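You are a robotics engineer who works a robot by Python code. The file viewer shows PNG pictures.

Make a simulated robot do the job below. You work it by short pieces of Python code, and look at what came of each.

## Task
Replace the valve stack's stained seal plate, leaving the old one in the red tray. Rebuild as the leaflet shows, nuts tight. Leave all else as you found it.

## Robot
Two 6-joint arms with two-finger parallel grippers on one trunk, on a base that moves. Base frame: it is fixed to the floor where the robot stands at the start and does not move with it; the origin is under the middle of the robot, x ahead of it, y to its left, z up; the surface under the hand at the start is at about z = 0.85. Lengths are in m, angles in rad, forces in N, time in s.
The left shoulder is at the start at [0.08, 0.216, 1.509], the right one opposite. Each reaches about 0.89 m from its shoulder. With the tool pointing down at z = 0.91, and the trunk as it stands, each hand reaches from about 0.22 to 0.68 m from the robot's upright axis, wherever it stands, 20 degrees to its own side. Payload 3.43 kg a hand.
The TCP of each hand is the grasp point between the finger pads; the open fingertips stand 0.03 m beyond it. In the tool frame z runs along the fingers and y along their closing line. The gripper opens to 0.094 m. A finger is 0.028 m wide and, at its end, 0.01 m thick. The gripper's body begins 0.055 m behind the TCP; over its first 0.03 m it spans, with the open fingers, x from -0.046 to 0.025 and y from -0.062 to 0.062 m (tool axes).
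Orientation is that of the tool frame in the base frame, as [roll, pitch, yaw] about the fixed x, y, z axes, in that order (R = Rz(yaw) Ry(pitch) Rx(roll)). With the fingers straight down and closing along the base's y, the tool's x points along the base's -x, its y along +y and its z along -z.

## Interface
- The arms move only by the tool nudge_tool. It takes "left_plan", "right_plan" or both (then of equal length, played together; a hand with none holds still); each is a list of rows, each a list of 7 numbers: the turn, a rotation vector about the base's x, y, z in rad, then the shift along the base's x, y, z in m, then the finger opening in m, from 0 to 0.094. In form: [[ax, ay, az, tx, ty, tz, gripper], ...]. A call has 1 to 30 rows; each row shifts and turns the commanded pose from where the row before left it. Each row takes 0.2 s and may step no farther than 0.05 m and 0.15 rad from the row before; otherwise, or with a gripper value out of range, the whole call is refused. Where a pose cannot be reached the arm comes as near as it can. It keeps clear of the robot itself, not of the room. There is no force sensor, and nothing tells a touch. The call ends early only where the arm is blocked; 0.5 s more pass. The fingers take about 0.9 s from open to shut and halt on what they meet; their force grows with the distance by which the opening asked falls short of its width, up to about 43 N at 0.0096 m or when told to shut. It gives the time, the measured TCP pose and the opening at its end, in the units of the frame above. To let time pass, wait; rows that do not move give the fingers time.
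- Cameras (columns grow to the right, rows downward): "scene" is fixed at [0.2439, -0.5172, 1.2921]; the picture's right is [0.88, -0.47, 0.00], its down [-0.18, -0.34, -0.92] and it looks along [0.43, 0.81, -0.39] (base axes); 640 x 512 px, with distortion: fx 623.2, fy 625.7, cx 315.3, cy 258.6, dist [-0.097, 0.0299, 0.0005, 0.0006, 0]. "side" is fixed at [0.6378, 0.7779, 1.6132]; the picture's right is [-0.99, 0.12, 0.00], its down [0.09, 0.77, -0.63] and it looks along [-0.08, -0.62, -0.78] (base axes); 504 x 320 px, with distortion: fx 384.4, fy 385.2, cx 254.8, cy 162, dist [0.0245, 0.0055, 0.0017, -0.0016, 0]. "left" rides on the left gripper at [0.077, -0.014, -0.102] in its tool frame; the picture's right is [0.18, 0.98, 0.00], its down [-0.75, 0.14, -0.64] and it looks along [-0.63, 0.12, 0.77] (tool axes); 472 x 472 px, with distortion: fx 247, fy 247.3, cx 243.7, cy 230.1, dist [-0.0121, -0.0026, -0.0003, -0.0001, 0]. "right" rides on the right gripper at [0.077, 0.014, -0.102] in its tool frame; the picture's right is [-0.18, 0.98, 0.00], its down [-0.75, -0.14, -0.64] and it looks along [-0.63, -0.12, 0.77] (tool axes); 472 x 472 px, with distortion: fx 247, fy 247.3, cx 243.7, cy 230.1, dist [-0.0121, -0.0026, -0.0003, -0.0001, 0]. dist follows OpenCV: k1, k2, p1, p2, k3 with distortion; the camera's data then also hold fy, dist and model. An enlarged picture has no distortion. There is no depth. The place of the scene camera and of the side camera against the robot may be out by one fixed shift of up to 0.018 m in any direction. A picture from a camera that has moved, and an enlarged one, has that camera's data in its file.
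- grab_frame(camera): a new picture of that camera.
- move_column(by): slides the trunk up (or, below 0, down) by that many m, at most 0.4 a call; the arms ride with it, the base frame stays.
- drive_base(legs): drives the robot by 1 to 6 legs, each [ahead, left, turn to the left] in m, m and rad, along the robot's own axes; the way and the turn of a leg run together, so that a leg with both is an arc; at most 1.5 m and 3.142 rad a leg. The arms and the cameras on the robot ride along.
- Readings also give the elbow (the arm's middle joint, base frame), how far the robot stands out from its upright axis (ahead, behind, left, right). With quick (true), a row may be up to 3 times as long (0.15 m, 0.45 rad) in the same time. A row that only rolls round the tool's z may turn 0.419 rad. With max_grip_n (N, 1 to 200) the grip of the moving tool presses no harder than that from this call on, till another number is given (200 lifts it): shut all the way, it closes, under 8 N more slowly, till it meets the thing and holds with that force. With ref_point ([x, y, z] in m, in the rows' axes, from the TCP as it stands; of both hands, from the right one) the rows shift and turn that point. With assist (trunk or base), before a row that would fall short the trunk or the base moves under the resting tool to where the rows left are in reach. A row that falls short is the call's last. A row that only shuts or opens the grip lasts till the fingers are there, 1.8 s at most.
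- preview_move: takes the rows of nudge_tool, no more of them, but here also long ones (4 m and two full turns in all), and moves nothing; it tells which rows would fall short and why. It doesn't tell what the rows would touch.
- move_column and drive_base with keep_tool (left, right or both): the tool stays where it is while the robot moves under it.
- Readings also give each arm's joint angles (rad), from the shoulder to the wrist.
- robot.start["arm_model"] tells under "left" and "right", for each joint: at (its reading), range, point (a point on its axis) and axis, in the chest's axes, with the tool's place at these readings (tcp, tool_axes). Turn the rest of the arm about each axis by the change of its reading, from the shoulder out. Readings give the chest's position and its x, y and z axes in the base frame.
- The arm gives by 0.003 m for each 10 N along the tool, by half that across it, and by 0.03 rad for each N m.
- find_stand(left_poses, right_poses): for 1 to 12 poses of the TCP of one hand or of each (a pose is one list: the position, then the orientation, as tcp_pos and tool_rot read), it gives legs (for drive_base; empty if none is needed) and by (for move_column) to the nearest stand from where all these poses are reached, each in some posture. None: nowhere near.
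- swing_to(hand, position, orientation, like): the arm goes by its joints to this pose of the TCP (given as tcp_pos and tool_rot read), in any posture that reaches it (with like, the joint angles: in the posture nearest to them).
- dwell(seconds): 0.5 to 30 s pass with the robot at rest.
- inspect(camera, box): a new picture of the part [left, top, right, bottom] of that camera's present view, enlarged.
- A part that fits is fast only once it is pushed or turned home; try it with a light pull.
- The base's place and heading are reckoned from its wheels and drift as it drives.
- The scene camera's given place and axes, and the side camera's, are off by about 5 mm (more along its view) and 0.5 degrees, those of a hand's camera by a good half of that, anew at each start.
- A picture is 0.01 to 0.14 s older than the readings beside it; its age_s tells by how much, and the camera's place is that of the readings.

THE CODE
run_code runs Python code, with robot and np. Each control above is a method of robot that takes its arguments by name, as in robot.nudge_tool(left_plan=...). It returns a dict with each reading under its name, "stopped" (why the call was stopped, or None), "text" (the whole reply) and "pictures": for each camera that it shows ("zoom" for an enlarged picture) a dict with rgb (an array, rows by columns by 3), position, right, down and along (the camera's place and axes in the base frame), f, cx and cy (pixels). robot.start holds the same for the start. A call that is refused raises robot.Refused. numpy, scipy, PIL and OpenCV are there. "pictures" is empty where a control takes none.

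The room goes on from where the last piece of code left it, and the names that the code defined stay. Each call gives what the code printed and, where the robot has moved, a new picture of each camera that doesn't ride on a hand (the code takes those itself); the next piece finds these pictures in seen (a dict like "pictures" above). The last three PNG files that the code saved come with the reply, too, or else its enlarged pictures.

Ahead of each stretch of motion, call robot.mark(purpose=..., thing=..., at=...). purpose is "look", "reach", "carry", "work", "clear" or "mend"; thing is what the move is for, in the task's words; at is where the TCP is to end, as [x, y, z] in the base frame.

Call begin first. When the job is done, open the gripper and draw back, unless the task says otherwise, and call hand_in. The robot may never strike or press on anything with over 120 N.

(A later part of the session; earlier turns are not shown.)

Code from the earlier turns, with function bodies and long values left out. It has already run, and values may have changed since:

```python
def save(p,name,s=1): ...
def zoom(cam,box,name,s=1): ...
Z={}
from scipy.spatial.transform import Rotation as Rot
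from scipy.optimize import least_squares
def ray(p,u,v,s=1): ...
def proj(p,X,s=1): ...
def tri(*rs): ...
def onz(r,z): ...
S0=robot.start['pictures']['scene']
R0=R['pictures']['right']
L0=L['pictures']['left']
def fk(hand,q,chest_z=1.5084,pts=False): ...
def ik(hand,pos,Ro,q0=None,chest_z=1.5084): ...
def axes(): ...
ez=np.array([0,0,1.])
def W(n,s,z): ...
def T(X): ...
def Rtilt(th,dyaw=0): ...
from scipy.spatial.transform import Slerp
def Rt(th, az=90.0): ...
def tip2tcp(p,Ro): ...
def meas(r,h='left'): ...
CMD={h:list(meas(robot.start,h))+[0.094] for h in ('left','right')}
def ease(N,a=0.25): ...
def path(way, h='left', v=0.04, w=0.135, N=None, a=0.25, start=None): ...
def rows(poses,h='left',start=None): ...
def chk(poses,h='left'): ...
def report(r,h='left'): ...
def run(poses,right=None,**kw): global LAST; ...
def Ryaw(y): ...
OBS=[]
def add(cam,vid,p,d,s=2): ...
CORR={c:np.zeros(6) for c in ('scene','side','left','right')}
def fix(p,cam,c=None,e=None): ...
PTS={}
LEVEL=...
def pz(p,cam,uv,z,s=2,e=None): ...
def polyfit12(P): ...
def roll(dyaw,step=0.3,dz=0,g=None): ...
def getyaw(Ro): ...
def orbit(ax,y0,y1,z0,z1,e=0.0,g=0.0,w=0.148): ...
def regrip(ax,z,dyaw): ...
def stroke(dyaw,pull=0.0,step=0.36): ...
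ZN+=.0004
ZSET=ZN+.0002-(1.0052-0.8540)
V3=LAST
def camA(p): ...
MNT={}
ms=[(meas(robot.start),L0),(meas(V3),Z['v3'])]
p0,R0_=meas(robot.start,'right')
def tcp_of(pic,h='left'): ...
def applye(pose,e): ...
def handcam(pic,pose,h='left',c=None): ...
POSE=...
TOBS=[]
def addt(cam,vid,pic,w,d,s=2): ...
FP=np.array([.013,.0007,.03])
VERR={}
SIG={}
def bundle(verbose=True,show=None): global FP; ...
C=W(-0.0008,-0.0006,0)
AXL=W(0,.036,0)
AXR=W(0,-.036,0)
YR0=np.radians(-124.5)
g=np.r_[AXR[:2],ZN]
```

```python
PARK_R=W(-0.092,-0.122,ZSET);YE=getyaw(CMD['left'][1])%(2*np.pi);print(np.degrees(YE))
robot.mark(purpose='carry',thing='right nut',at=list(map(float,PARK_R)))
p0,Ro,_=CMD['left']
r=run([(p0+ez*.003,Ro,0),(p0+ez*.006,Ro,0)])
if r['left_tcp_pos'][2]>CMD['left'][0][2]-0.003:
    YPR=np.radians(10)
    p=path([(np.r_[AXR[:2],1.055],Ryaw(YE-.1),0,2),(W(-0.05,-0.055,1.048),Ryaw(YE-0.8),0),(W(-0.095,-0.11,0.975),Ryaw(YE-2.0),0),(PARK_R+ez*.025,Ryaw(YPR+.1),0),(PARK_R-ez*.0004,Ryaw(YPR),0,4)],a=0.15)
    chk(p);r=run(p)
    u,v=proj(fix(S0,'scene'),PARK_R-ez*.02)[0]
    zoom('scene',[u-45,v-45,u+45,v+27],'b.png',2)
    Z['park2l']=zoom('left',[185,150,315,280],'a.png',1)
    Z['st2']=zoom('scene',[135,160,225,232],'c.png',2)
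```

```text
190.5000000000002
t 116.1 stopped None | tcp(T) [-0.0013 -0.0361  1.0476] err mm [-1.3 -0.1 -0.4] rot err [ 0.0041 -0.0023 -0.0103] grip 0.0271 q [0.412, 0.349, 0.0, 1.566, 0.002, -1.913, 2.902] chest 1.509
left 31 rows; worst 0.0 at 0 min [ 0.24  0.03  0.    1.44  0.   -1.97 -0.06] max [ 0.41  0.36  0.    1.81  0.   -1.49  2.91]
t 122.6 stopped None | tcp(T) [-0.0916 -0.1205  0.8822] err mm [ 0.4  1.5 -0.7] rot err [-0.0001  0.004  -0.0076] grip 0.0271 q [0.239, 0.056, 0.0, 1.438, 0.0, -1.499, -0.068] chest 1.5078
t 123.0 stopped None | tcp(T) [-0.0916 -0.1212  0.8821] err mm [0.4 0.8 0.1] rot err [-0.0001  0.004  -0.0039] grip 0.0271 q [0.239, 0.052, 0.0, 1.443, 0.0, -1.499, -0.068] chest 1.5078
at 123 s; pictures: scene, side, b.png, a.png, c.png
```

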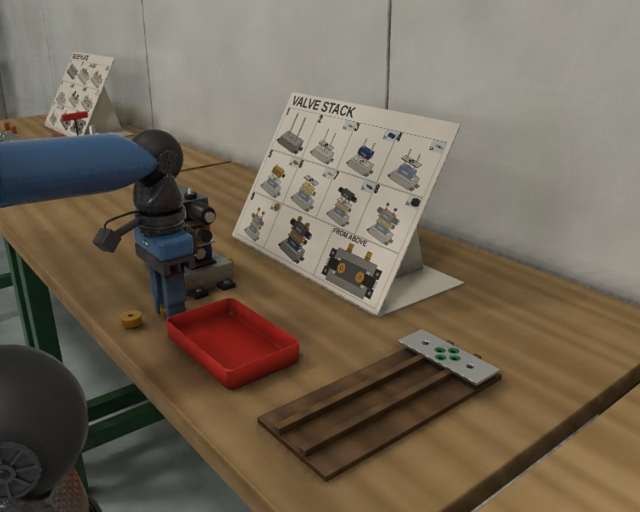

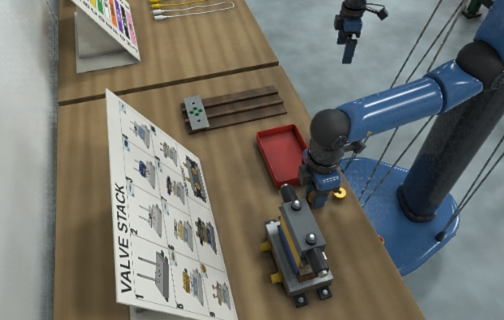

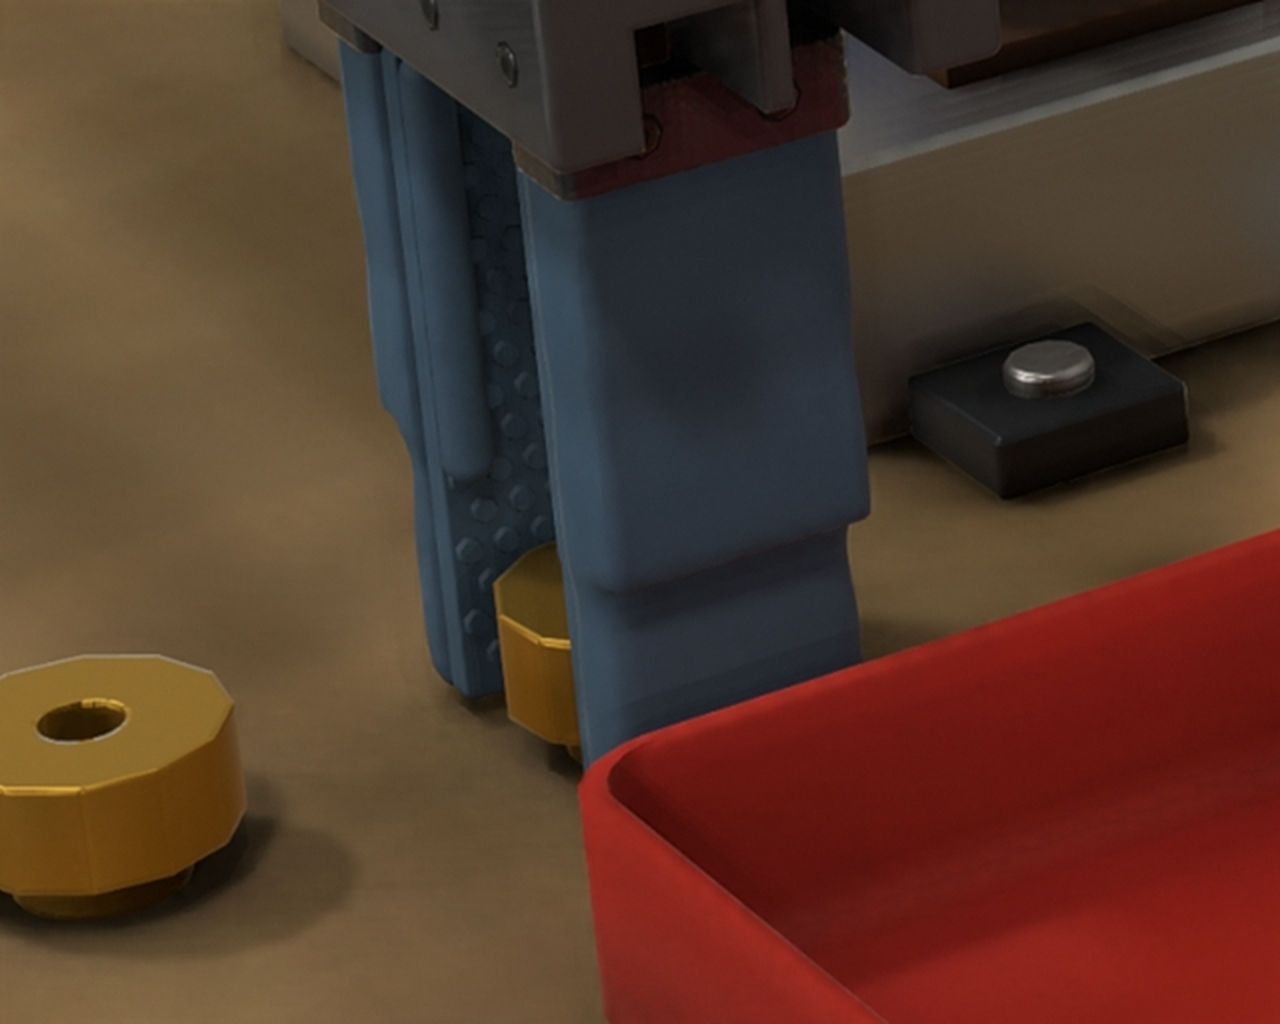

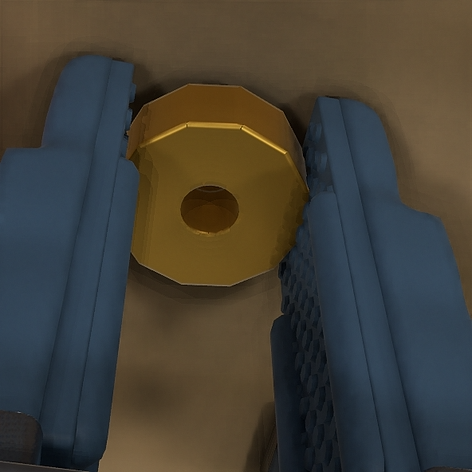

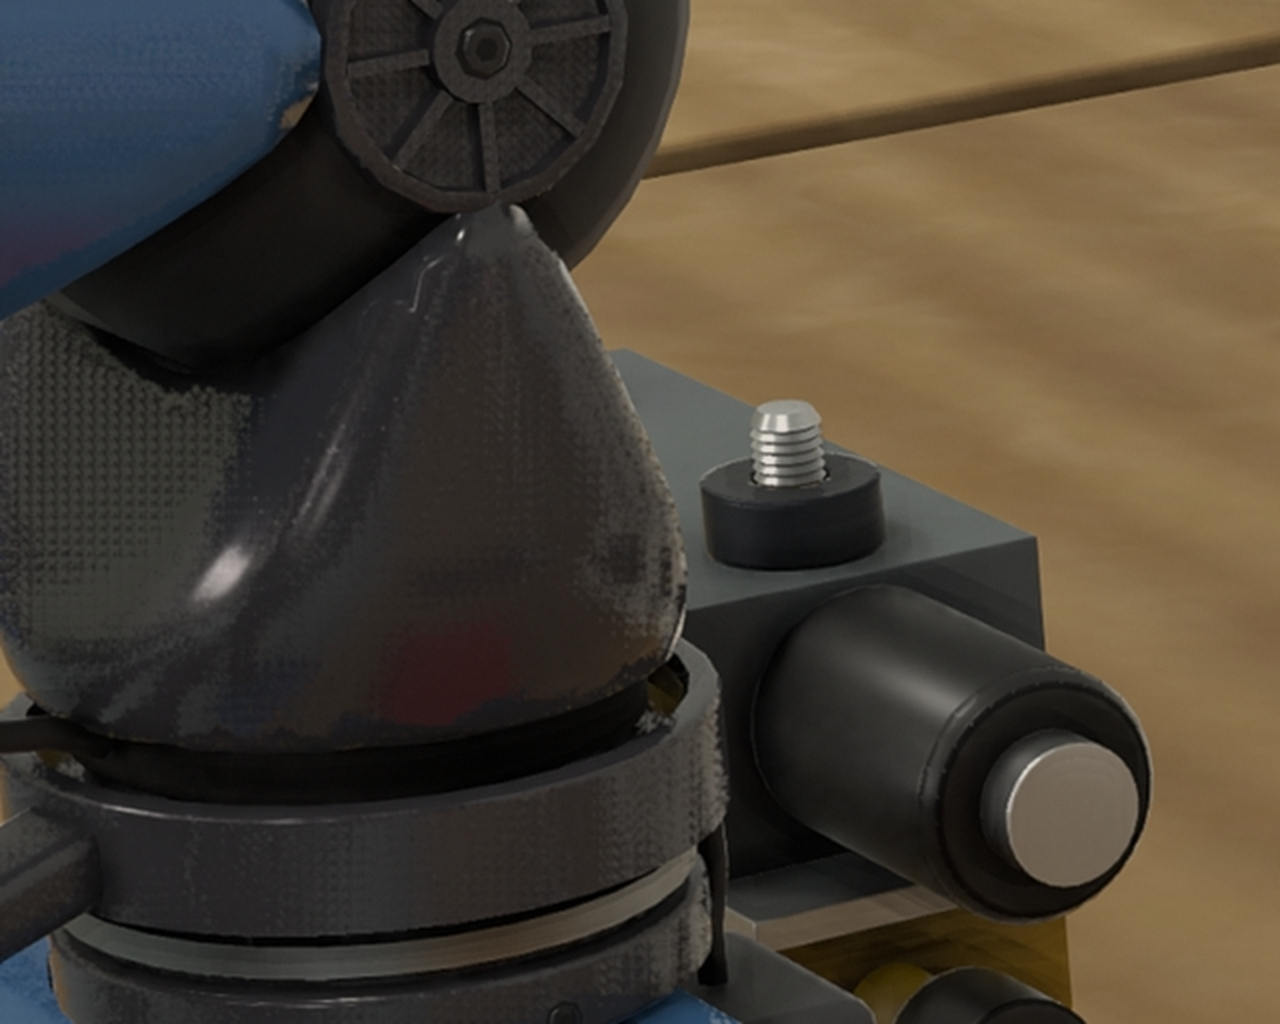

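```python
Ro=Ryaw(YPR)
robot.mark(purpose='clear',thing='right nut',at=list(map(float,PARK_R+ez*.03)))
r=run([(PARK_R-ez*.0004,Ro,0.042)])
Z['park2lb']=zoom('left',[185,150,315,280],'c.png',1)
RV=Rt(30);GV=W(0,-0.009,0.999)
robot.mark(purpose='reach',thing='IN/OUT valve',at=list(map(float,GV)))
mid=Slerp([0,1],Rot.from_matrix([Ro,RV]))
p=path([(PARK_R+ez*.03,Ro,.044,1.5),(W(-0.10,-0.10,0.99),mid(.35).as_matrix(),.055),(W(-0.06,-0.05,1.05),mid(.75).as_matrix(),.065),(GV+ez*.052,RV,.068)],a=0.15)
chk(p);r=run(p)
V4=robot.grab_frame(camera='left');save(V4['pictures']['left'],'b.png',2)
Z['v4']=zoom('left',[165,110,325,290],'a.png',2)
```

```text
t 123.9 stopped None | tcp(T) [-0.0922 -0.1216  0.8815] err mm [-0.2  0.4 -0.5] rot err [-0.0001  0.004  -0.0039] grip 0.0419 q [0.239, 0.052, 0.0, 1.44, 0.0, -1.496, -0.068] chest 1.5078
left 16 rows; worst 0.0 at 0 min [ 0.2   0.04  0.    1.47 -0.54 -2.   -1.77] max [ 0.25  0.31  0.    1.78  0.   -1.51 -0.06]
t 127.7 stopped None | tcp(T) [-0.0015 -0.0089  1.0507] err mm [-1.5  0.1 -0.3] rot err [-0.0038  0.0007 -0.0063] grip 0.0681 q [0.25, 0.309, 0.0, 1.55, -0.532, -1.785, -1.778] chest 1.5078
at 128 s; pictures: scene, side, c.png, b.png, a.png
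```

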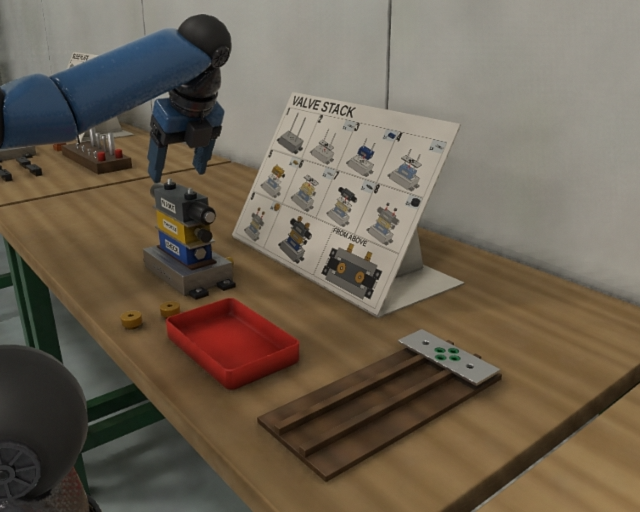

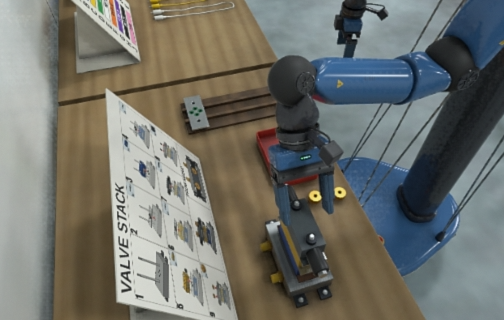

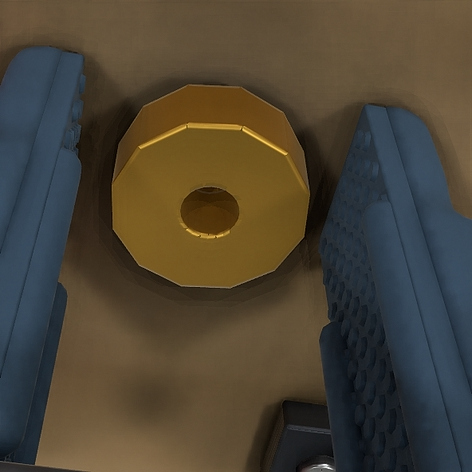

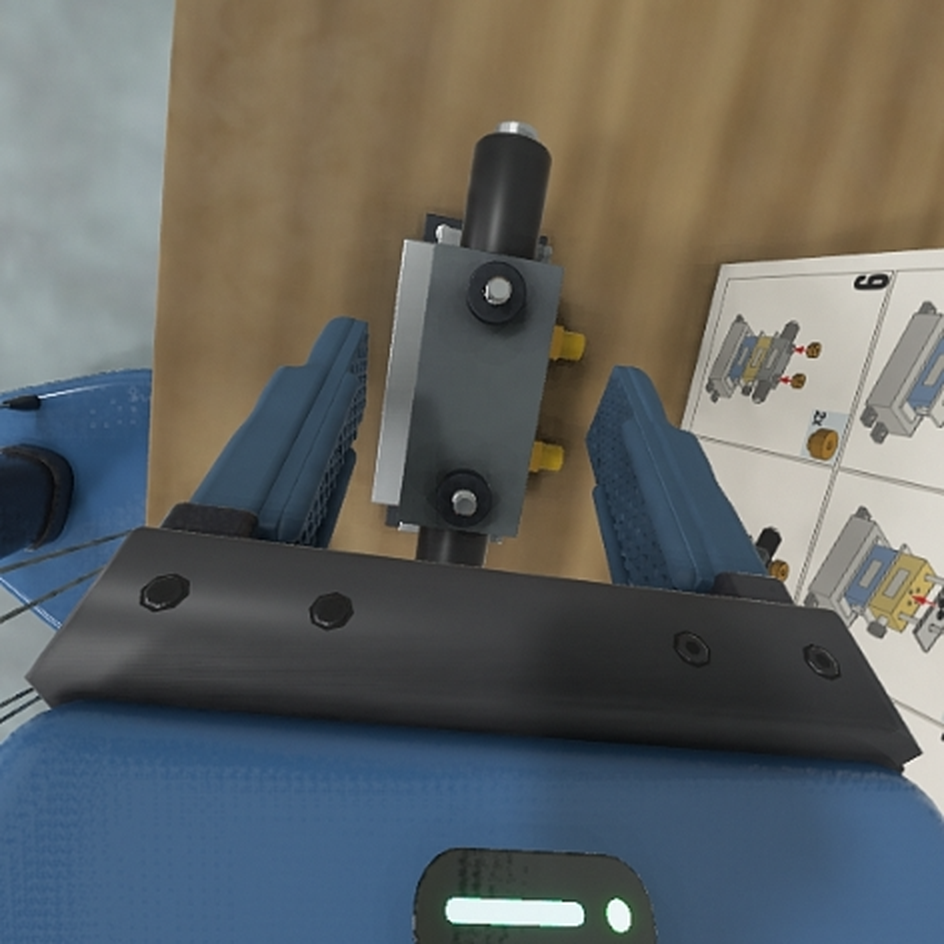

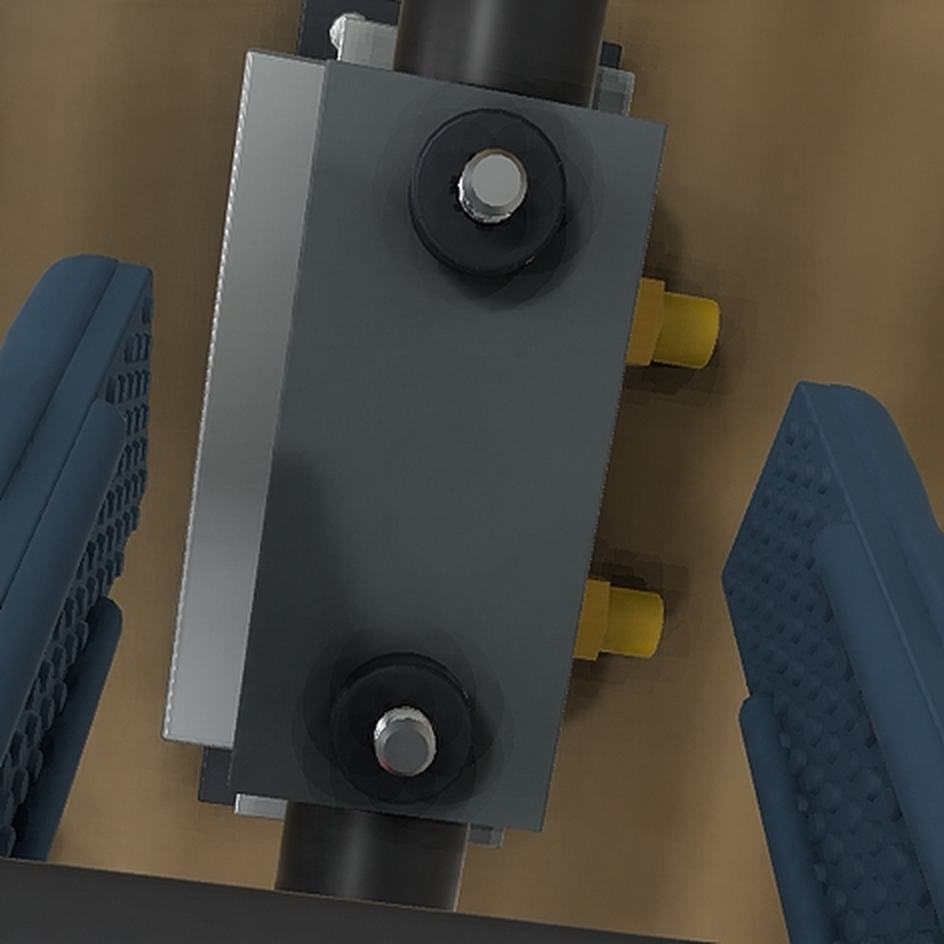

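```python
POSE['l4']=tcp_of(Z['v4'])
add('left','l4',Z['v4'],dict(studL=(495,180),studR=(405,748),vFL=(326,61),vBL=(667,126),vBR=(541,830),vFR=(228,790),bFL=(250,52),bFR=(165,738)))
addt('left','l4',Z['v4'],.068,{(1,-1):(153,269),(1,1):(800,382),(-1,1):(723,578)})
add('scene','sc',Z['st1'],dict(studL=(496,274)));add('scene','sc',Z['st2'],dict(studR=(787,407)))
bundle(show=['studL','studR','nutL','nutR','vFL','vBL','vBR','vFR','bFL','bFR','p1FL','p1FR','p2FL','p3FL','nut1','NholeL','NholeR'])
Z['sc_h4']=zoom('scene',[135,130,235,220],'b.png',2)
```

```text
cost 45.23304158790667 352 FP [0.0137 0.0009 0.0291]
{'scene': array([-0.8, 10. ,  7.9,  5.4,  2.2,  5.2]), 'side': array([ 2.2,  4.5,  8.1, -2.6,  0.2, -0.4]), 'left': array([ 0.1, -2.1,  6.2,  3.9, -0.6, -0.3]), 'right': array([-2.2, -2.4,  2.9,  1.5, -2. , -2.9])} sd left [0.2 0.6 0.7 1.4 1.5 1.3]
{'l0': array([ 0. ,  0. , -0. ,  0.3,  0. , -0.2]), 'l1': array([-0.5,  0.5, -0.2, -0.1, -1.2,  0.3]), 'l2': array([ 0.6, -0.8,  0.4,  1.1, -0.5, -0.8]), 'l3': array([ 0.3, -0.4, -0.2, -1.5, -0.1, -0.2]), 'l4': array([-0.2,  0.5, -0.4,  0.1,  1.2,  0.8]), 'pk': array([-0.7,  0.3,  0.3, -0. ,  0.1,  0.1]), 'r0': array([ 0.4, -0.2,  0.1, -0.3,  0.1,  0.1])}
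big [('sd', 'tBR', array([0.9, 4.3]))]
NholeL [0.6971 0.0333 0.8721] [ 0.1131 -0.4339  0.8721] [0.8 1.  1. ]
NholeR [ 0.71   -0.0375  0.8722] [ 0.1128 -0.5059  0.8722] [0.9 1.1 1. ]
bFL [0.45   0.504  0.8843] [-0.0441  0.0739  0.8843] [0.4 0.4 0.9]
bFR [0.4768 0.3583 0.8843] [-0.0443 -0.0742  0.8843] [0.4 0.4 0.9]
nut1 [0.38   0.2995 0.8679] [-0.1502 -0.1144  0.8679] [0.4 0.5 1. ]
nutL [0.5001 0.4747 1.019 ] [-0.0002  0.036   1.019 ] [0.3 0.3 0.9]
nutR [0.513  0.4037 1.019 ] [-0.0005 -0.0362  1.019 ] [0.3 0.4 0.9]
p1FL [0.473  0.4977 0.8889] [-0.0226  0.0636  0.8889] [0.4 0.4 0.9]
p1FR [0.4962 0.3726 0.8889] [-0.0227 -0.0637  0.8889] [0.4 0.5 0.9]
p2FL [0.473  0.4977 0.9249] [-0.0227  0.0635  0.9249] [0.3 0.4 0.9]
p3FL [0.4728 0.4977 0.9608] [-0.0229  0.0636  0.9608] [0.3 0.4 0.9]
studL [0.5003 0.4747 1.0089] [0.     0.0359 1.0089] [0.3 0.4 0.9]
studR [0.5131 0.4038 1.0089] [-0.0003 -0.0361  1.0089] [0.3 0.4 0.9]
vBL [0.5201 0.4922 0.9927] [0.0227 0.0495 0.9927] [0.3 0.4 0.9]
vBR [0.5379 0.3943 0.9927] [ 0.0223 -0.05    0.9927] [0.3 0.4 0.9]
vFL [0.4754 0.4841 0.9926] [-0.0228  0.0497  0.9926] [0.3 0.3 0.9]
vFR [0.4933 0.3862 0.9927] [-0.023  -0.0498  0.9927] [0.3 0.4 0.9]
at 128 s; pictures: b.png
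```

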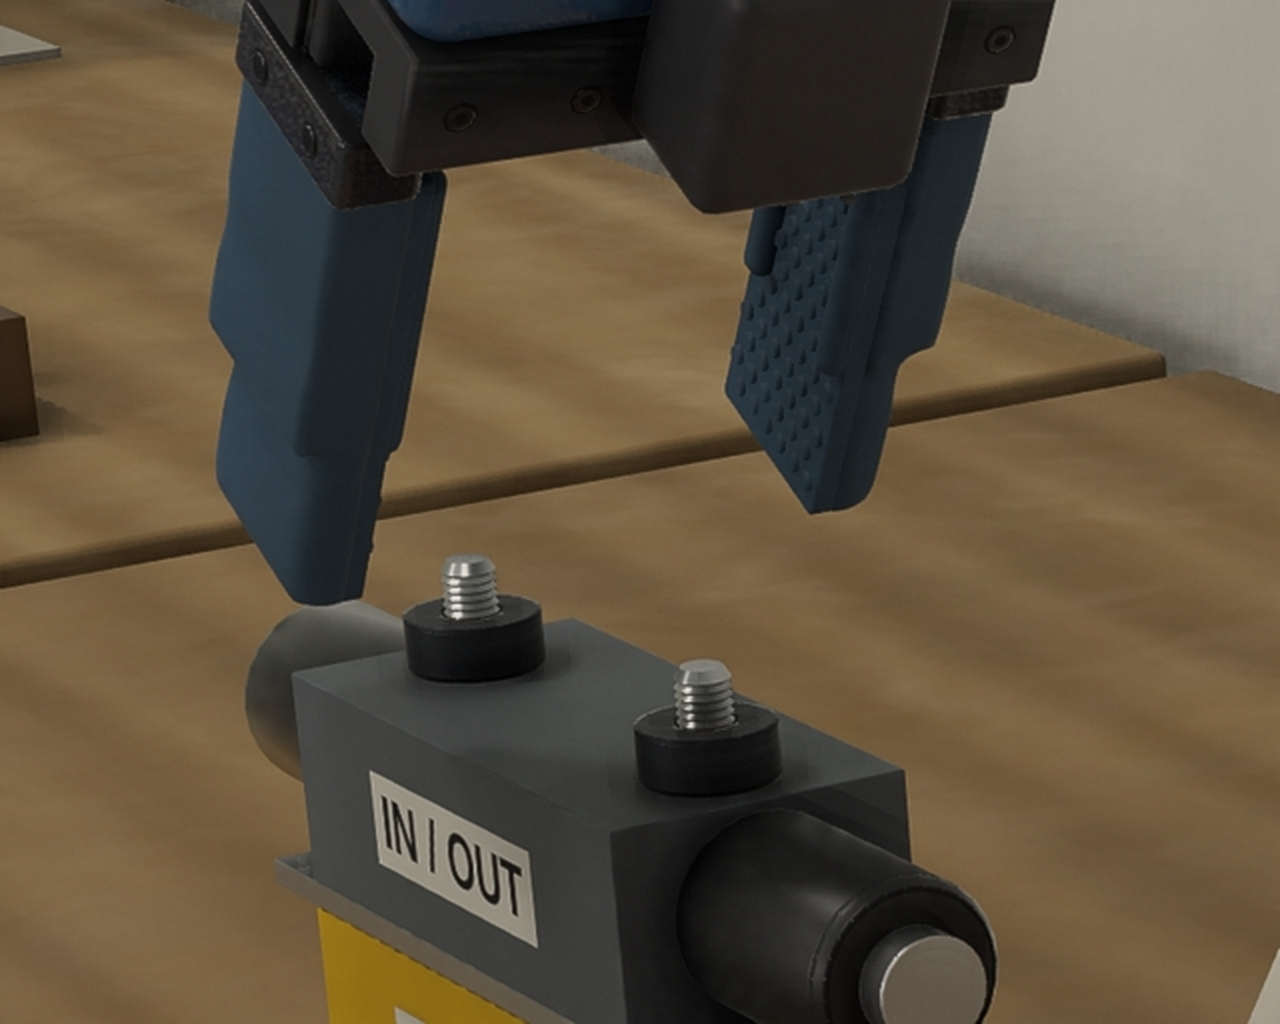

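```python
YAW=np.radians(10.38);C=W(-0.0001,-0.0001,0);RV=Rt(30);GV=W(0,-0.009,0.998)
p=path([(GV,RV,.058)],v=0.02,a=0.3)
r=run(p+[(GV,RV,.058),(GV,RV,0)])
Z['gv']=zoom('left',[165,110,325,290],'a.png',2)
if 0.042<r['left_grip_width']<0.048:
    robot.mark(purpose='carry',thing='IN/OUT valve',at=list(map(float,W(-0.115,0.341,0.887))))
    r=run(path([(GV+ez*.02,RV,0)],v=0.007,a=0.3))
    Z['gv2']=zoom('left',[165,110,325,290],'c.png',2)
zoom('scene',[135,150,235,240],'b.png',2)
```

```text
t 129.6 stopped None | tcp(T) [-0.0007 -0.0099  0.9971] err mm [-0.7 -0.9 -0.9] rot err [ 0.0001  0.0014 -0.0012] grip 0.05 q [0.25, 0.295, 0.0, 1.403, -0.524, -1.646, -1.695] chest 1.5086
at 130 s; pictures: scene, side, a.png, b.png
```

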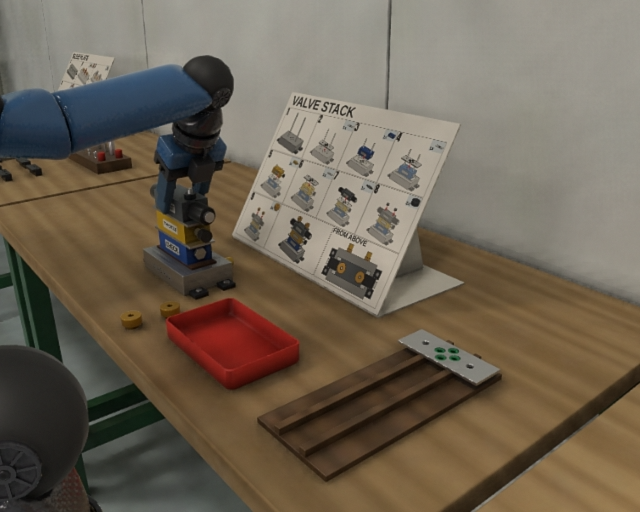

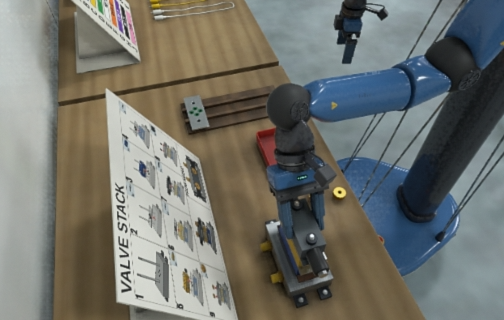

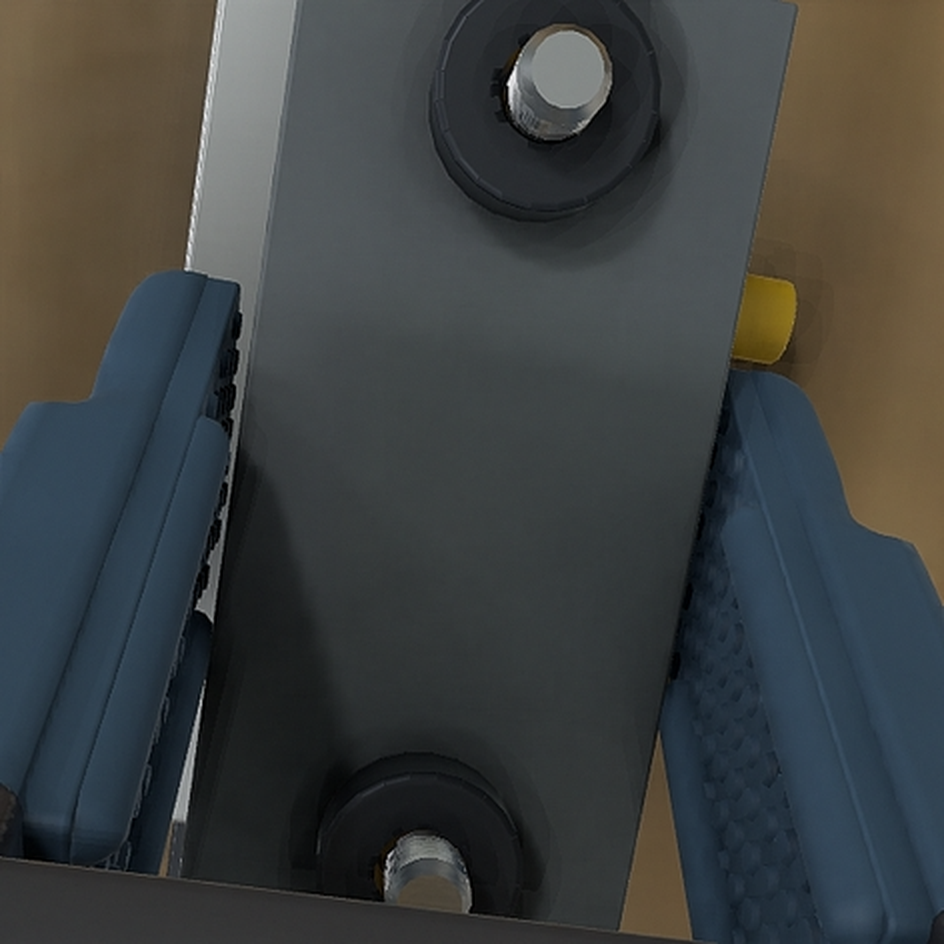

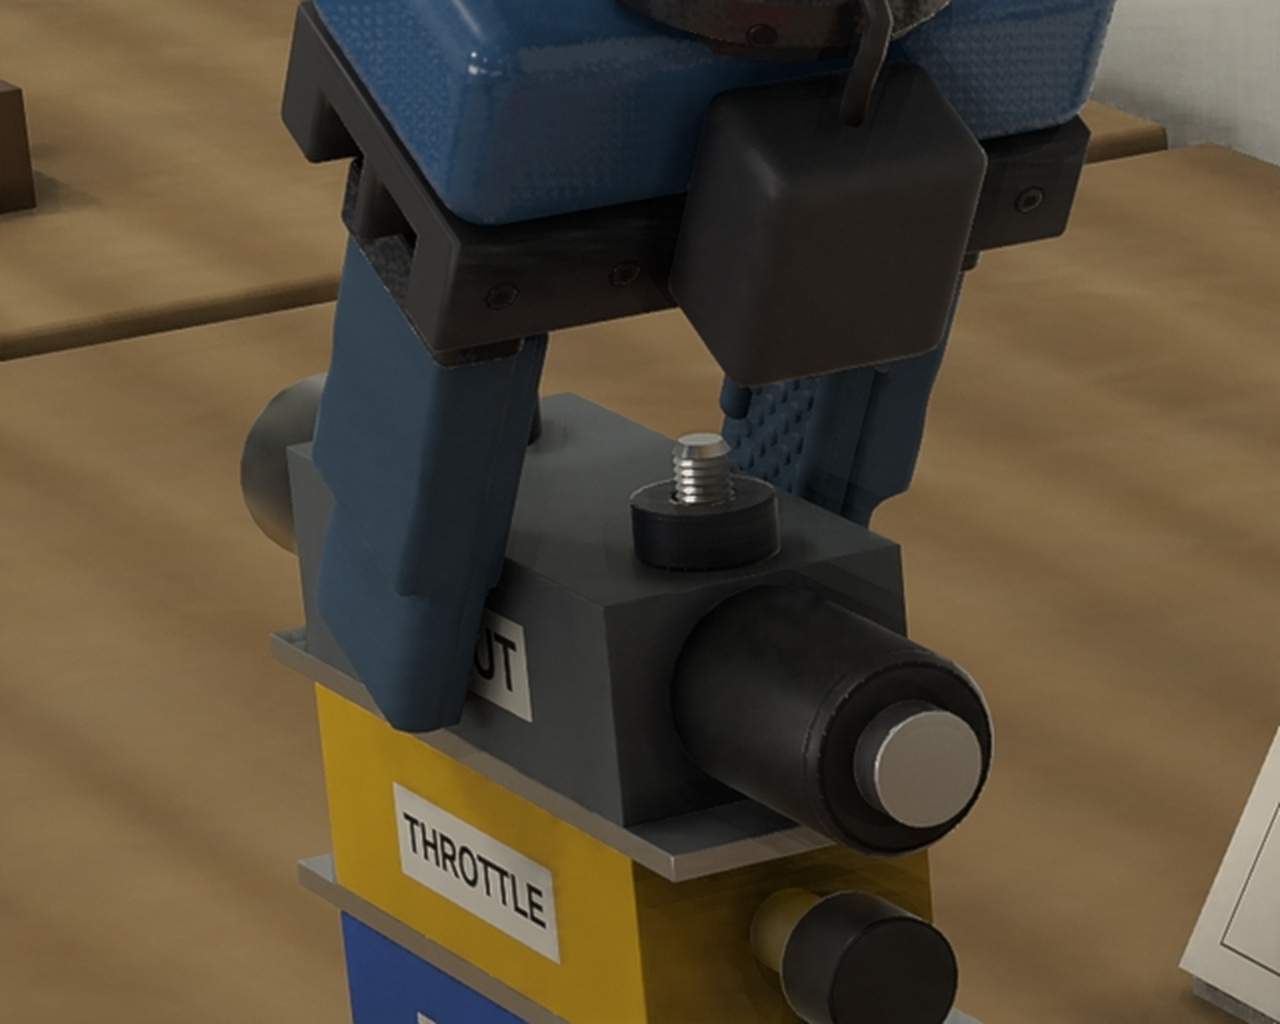

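```python
robot.mark(purpose='mend',thing='IN/OUT valve',at=list(map(float,GV+ez*.008)))
r=run([(GV,RV,.056)])
GV=W(0,-0.008,1.006)
r=run(path([(GV,RV,.056)],v=0.005,a=0.3)+[(GV,RV,0)])
Z['gv']=zoom('left',[165,110,325,290],'a.png',2)
if 0.042<r['left_grip_width']<0.048:
    robot.mark(purpose='carry',thing='IN/OUT valve',at=list(map(float,W(-0.115,0.342,0.895))))
    r=run(path([(GV+ez*.02,RV,0)],v=0.007,a=0.3))
    Z['gv2']=zoom('left',[165,110,325,290],'c.png',2)
zoom('scene',[135,150,235,240],'b.png',2)
```

```text
t 130.4 stopped None | tcp(T) [-0.0008 -0.0096  0.9966] err mm [-0.8 -0.6 -1.4] rot err [ 0.0001  0.0014 -0.0012] grip 0.0559 q [0.248, 0.295, 0.0, 1.4, -0.524, -1.646, -1.693] chest 1.5086
t 132.4 stopped None | tcp(T) [ 0.0002 -0.0069  1.0065] err mm [0.2 1.1 0.5] rot err [ 0.0001  0.0014 -0.0012] grip 0.0457 q [0.253, 0.298, 0.0, 1.424, -0.524, -1.667, -1.71] chest 1.509
t 134.3 stopped None | tcp(T) [-0.0004 -0.0086  1.0263] err mm [-0.4 -0.6  0.3] rot err [-0.0011  0.003  -0.0012] grip 0.0457 q [0.253, 0.298, 0.0, 1.487, -0.527, -1.723, -1.742] chest 1.5088
at 134 s; pictures: scene, side, a.png, c.png, b.png
```

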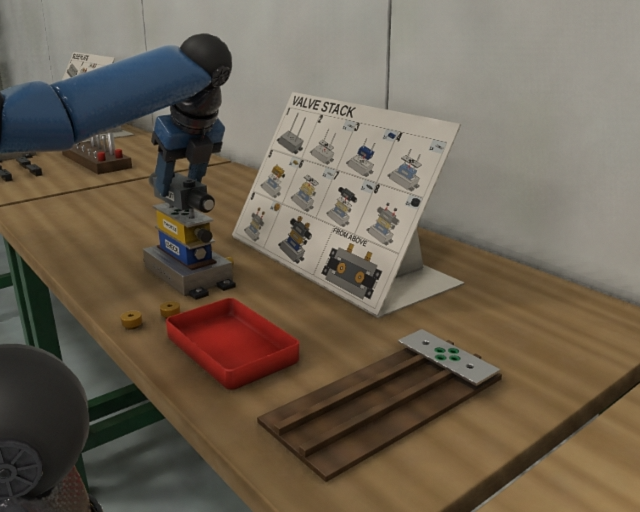

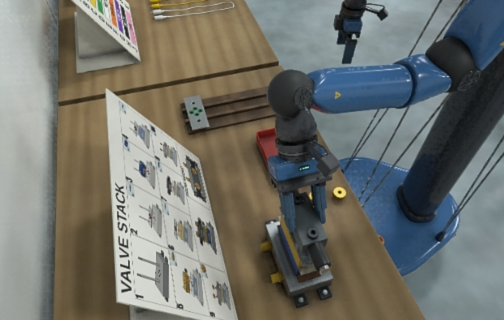

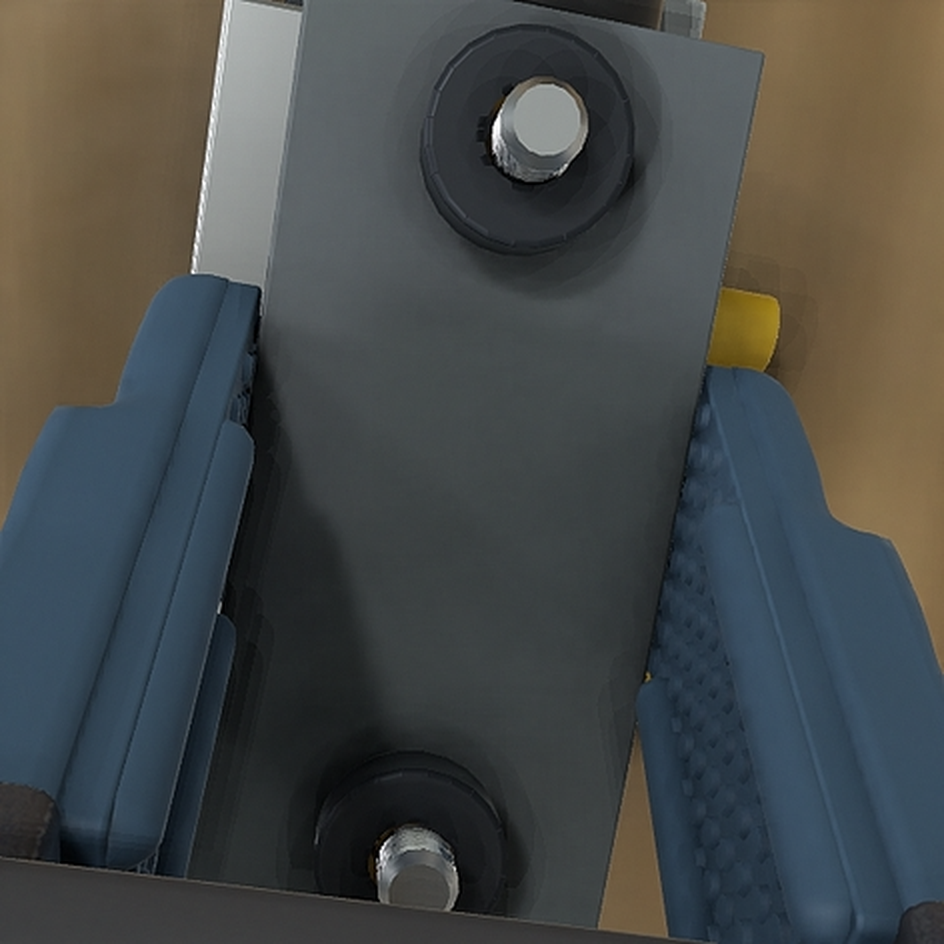

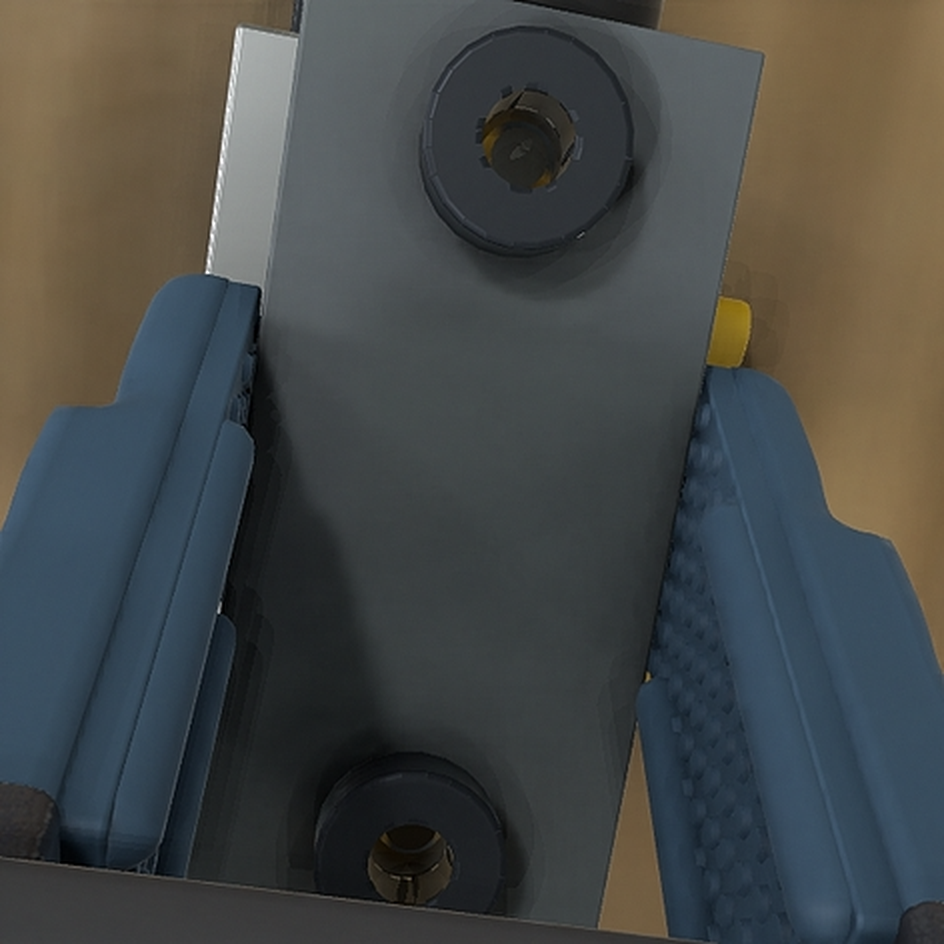

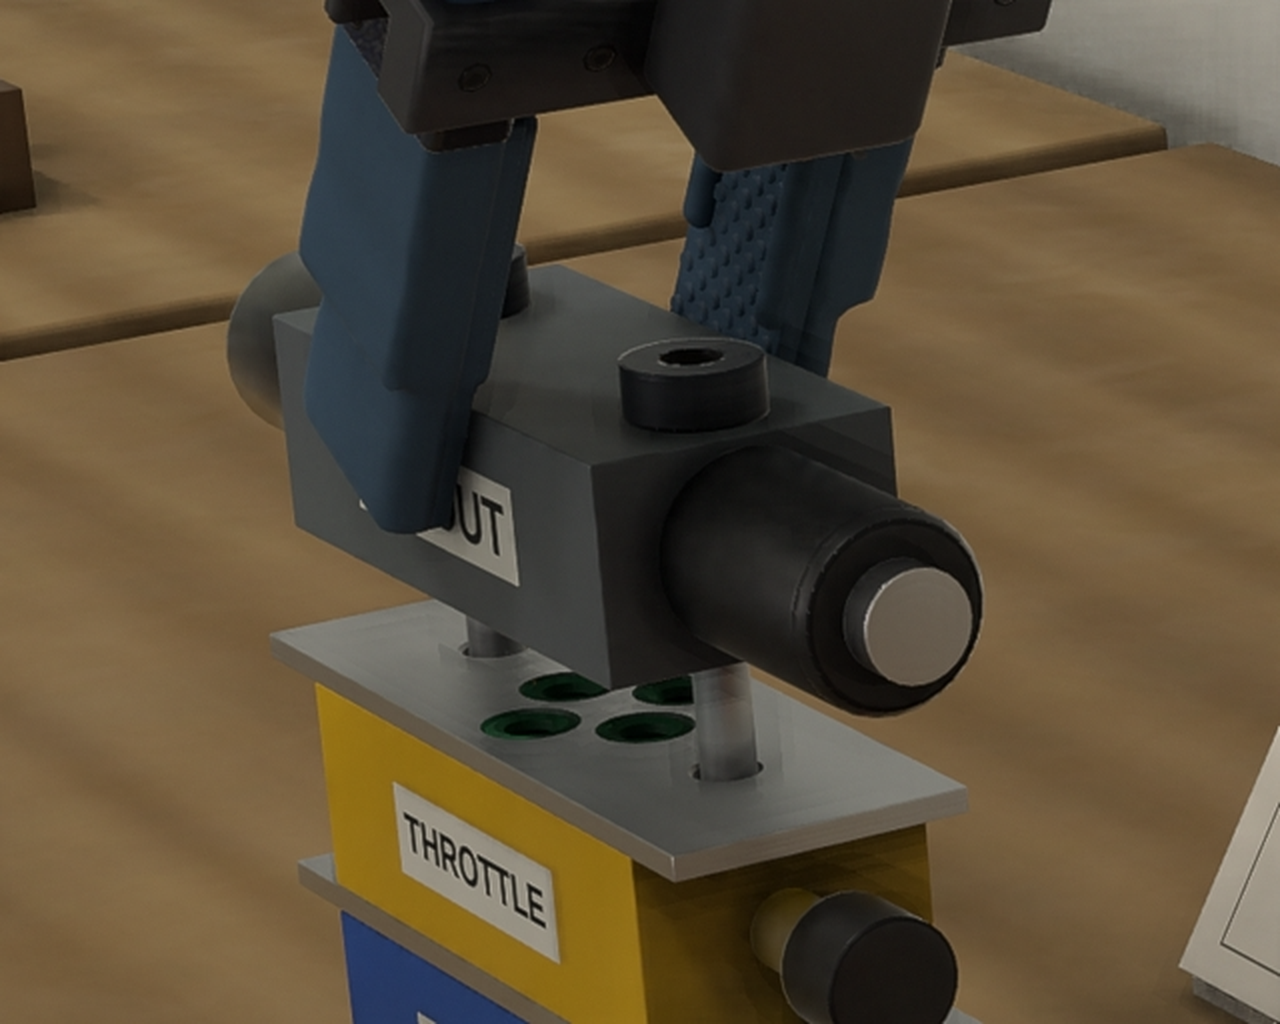

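```python
ZT=0.850
r=run(path([(GV+ez*.053,RV,0)],v=0.009,a=0.3))
Z['ref_v_sc']=zoom('scene',[135,150,235,230],'b.png',2);Z['ref_v_l']=robot.grab_frame(camera='left')['pictures']['left']
PV=W(-0.115,0.342,1.006-(0.9608-ZT))
p=path([(GV+ez*.061,RV,0,2),(W(-0.075,0.09,1.055),RV,0),(W(-0.113,0.27,0.98),RV,0),(PV+ez*.03,RV,0),(PV+ez*.005,RV,0,2.5)],v=0.03,a=0.2)
chk(p);print(robot.preview_move(left_plan=rows(p[:30]))['text'])
```

```text
t 135.8 stopped None | tcp(T) [-0.0004 -0.0081  1.0606] err mm [-0.4 -0.1  1.6] rot err [-0.0011  0.003  -0.0012] grip 0.0457 q [0.253, 0.316, 0.0, 1.571, -0.538, -1.808, -1.794] chest 1.5088
left 21 rows; worst 0.0 at 0 min [ 0.25  0.16  0.    0.6  -0.54 -1.82 -2.27] max [ 1.02  0.59  0.    1.76 -0.39 -0.84 -1.79]
every row is in reach
at 136 s; pictures: scene, side, b.png
```

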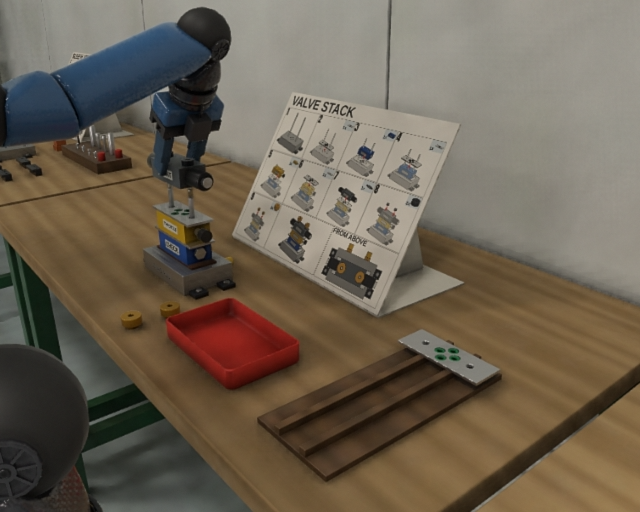

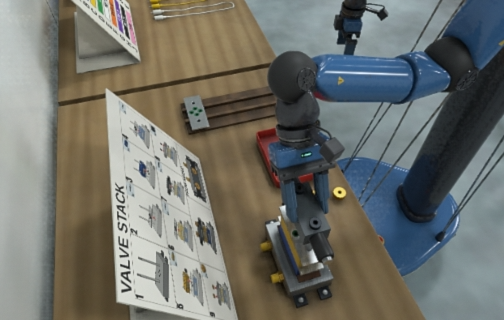

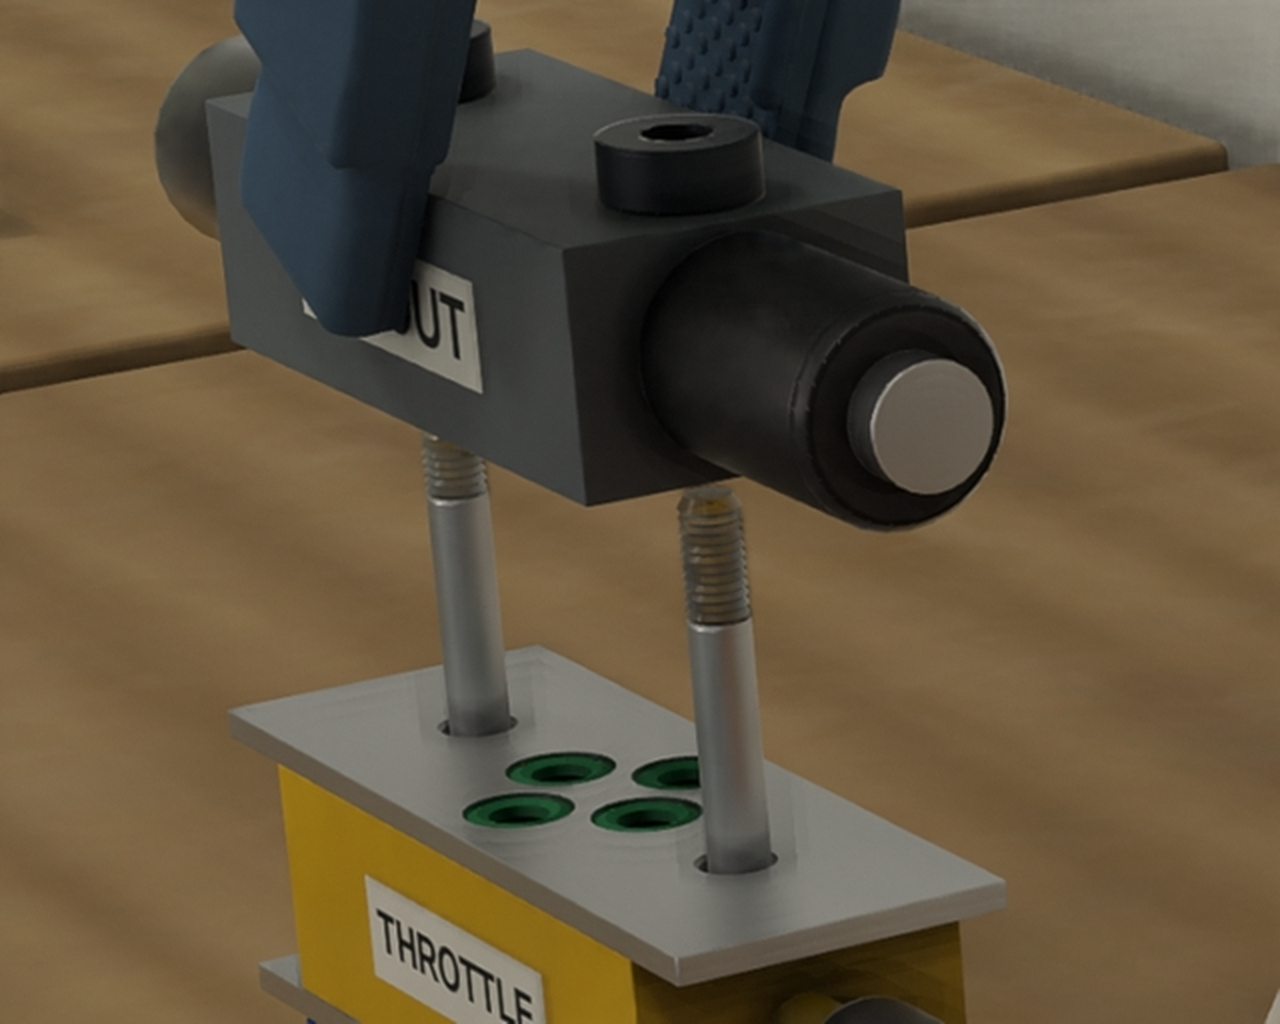

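```python
p=path([(GV+ez*.061,RV,0,2),(W(-0.075,0.09,1.055),RV,0),(W(-0.113,0.27,0.98),RV,0),(PV+ez*.03,RV,0),(PV-ez*.0005,RV,0,3.5)],v=0.03,a=0.2)
r=run(p)
Z['pv']=zoom('left',[165,110,325,290],'a.png',2)
u,v=proj(fix(S0,'scene'),PV-ez*.02)[0]
zoom('scene',[u-45,v-45,u+45,v+27],'b.png',2)
```

```text
t 140.6 stopped None | tcp(T) [-0.117   0.3424  0.8955] err mm [-2.   0.4  0.8] rot err [ 0.0028  0.0037 -0.0042] grip 0.0457 q [1.019, 0.597, 0.0, 0.581, -0.476, -0.827, -2.149] chest 1.5086
at 141 s; pictures: scene, side, a.png, b.png
```

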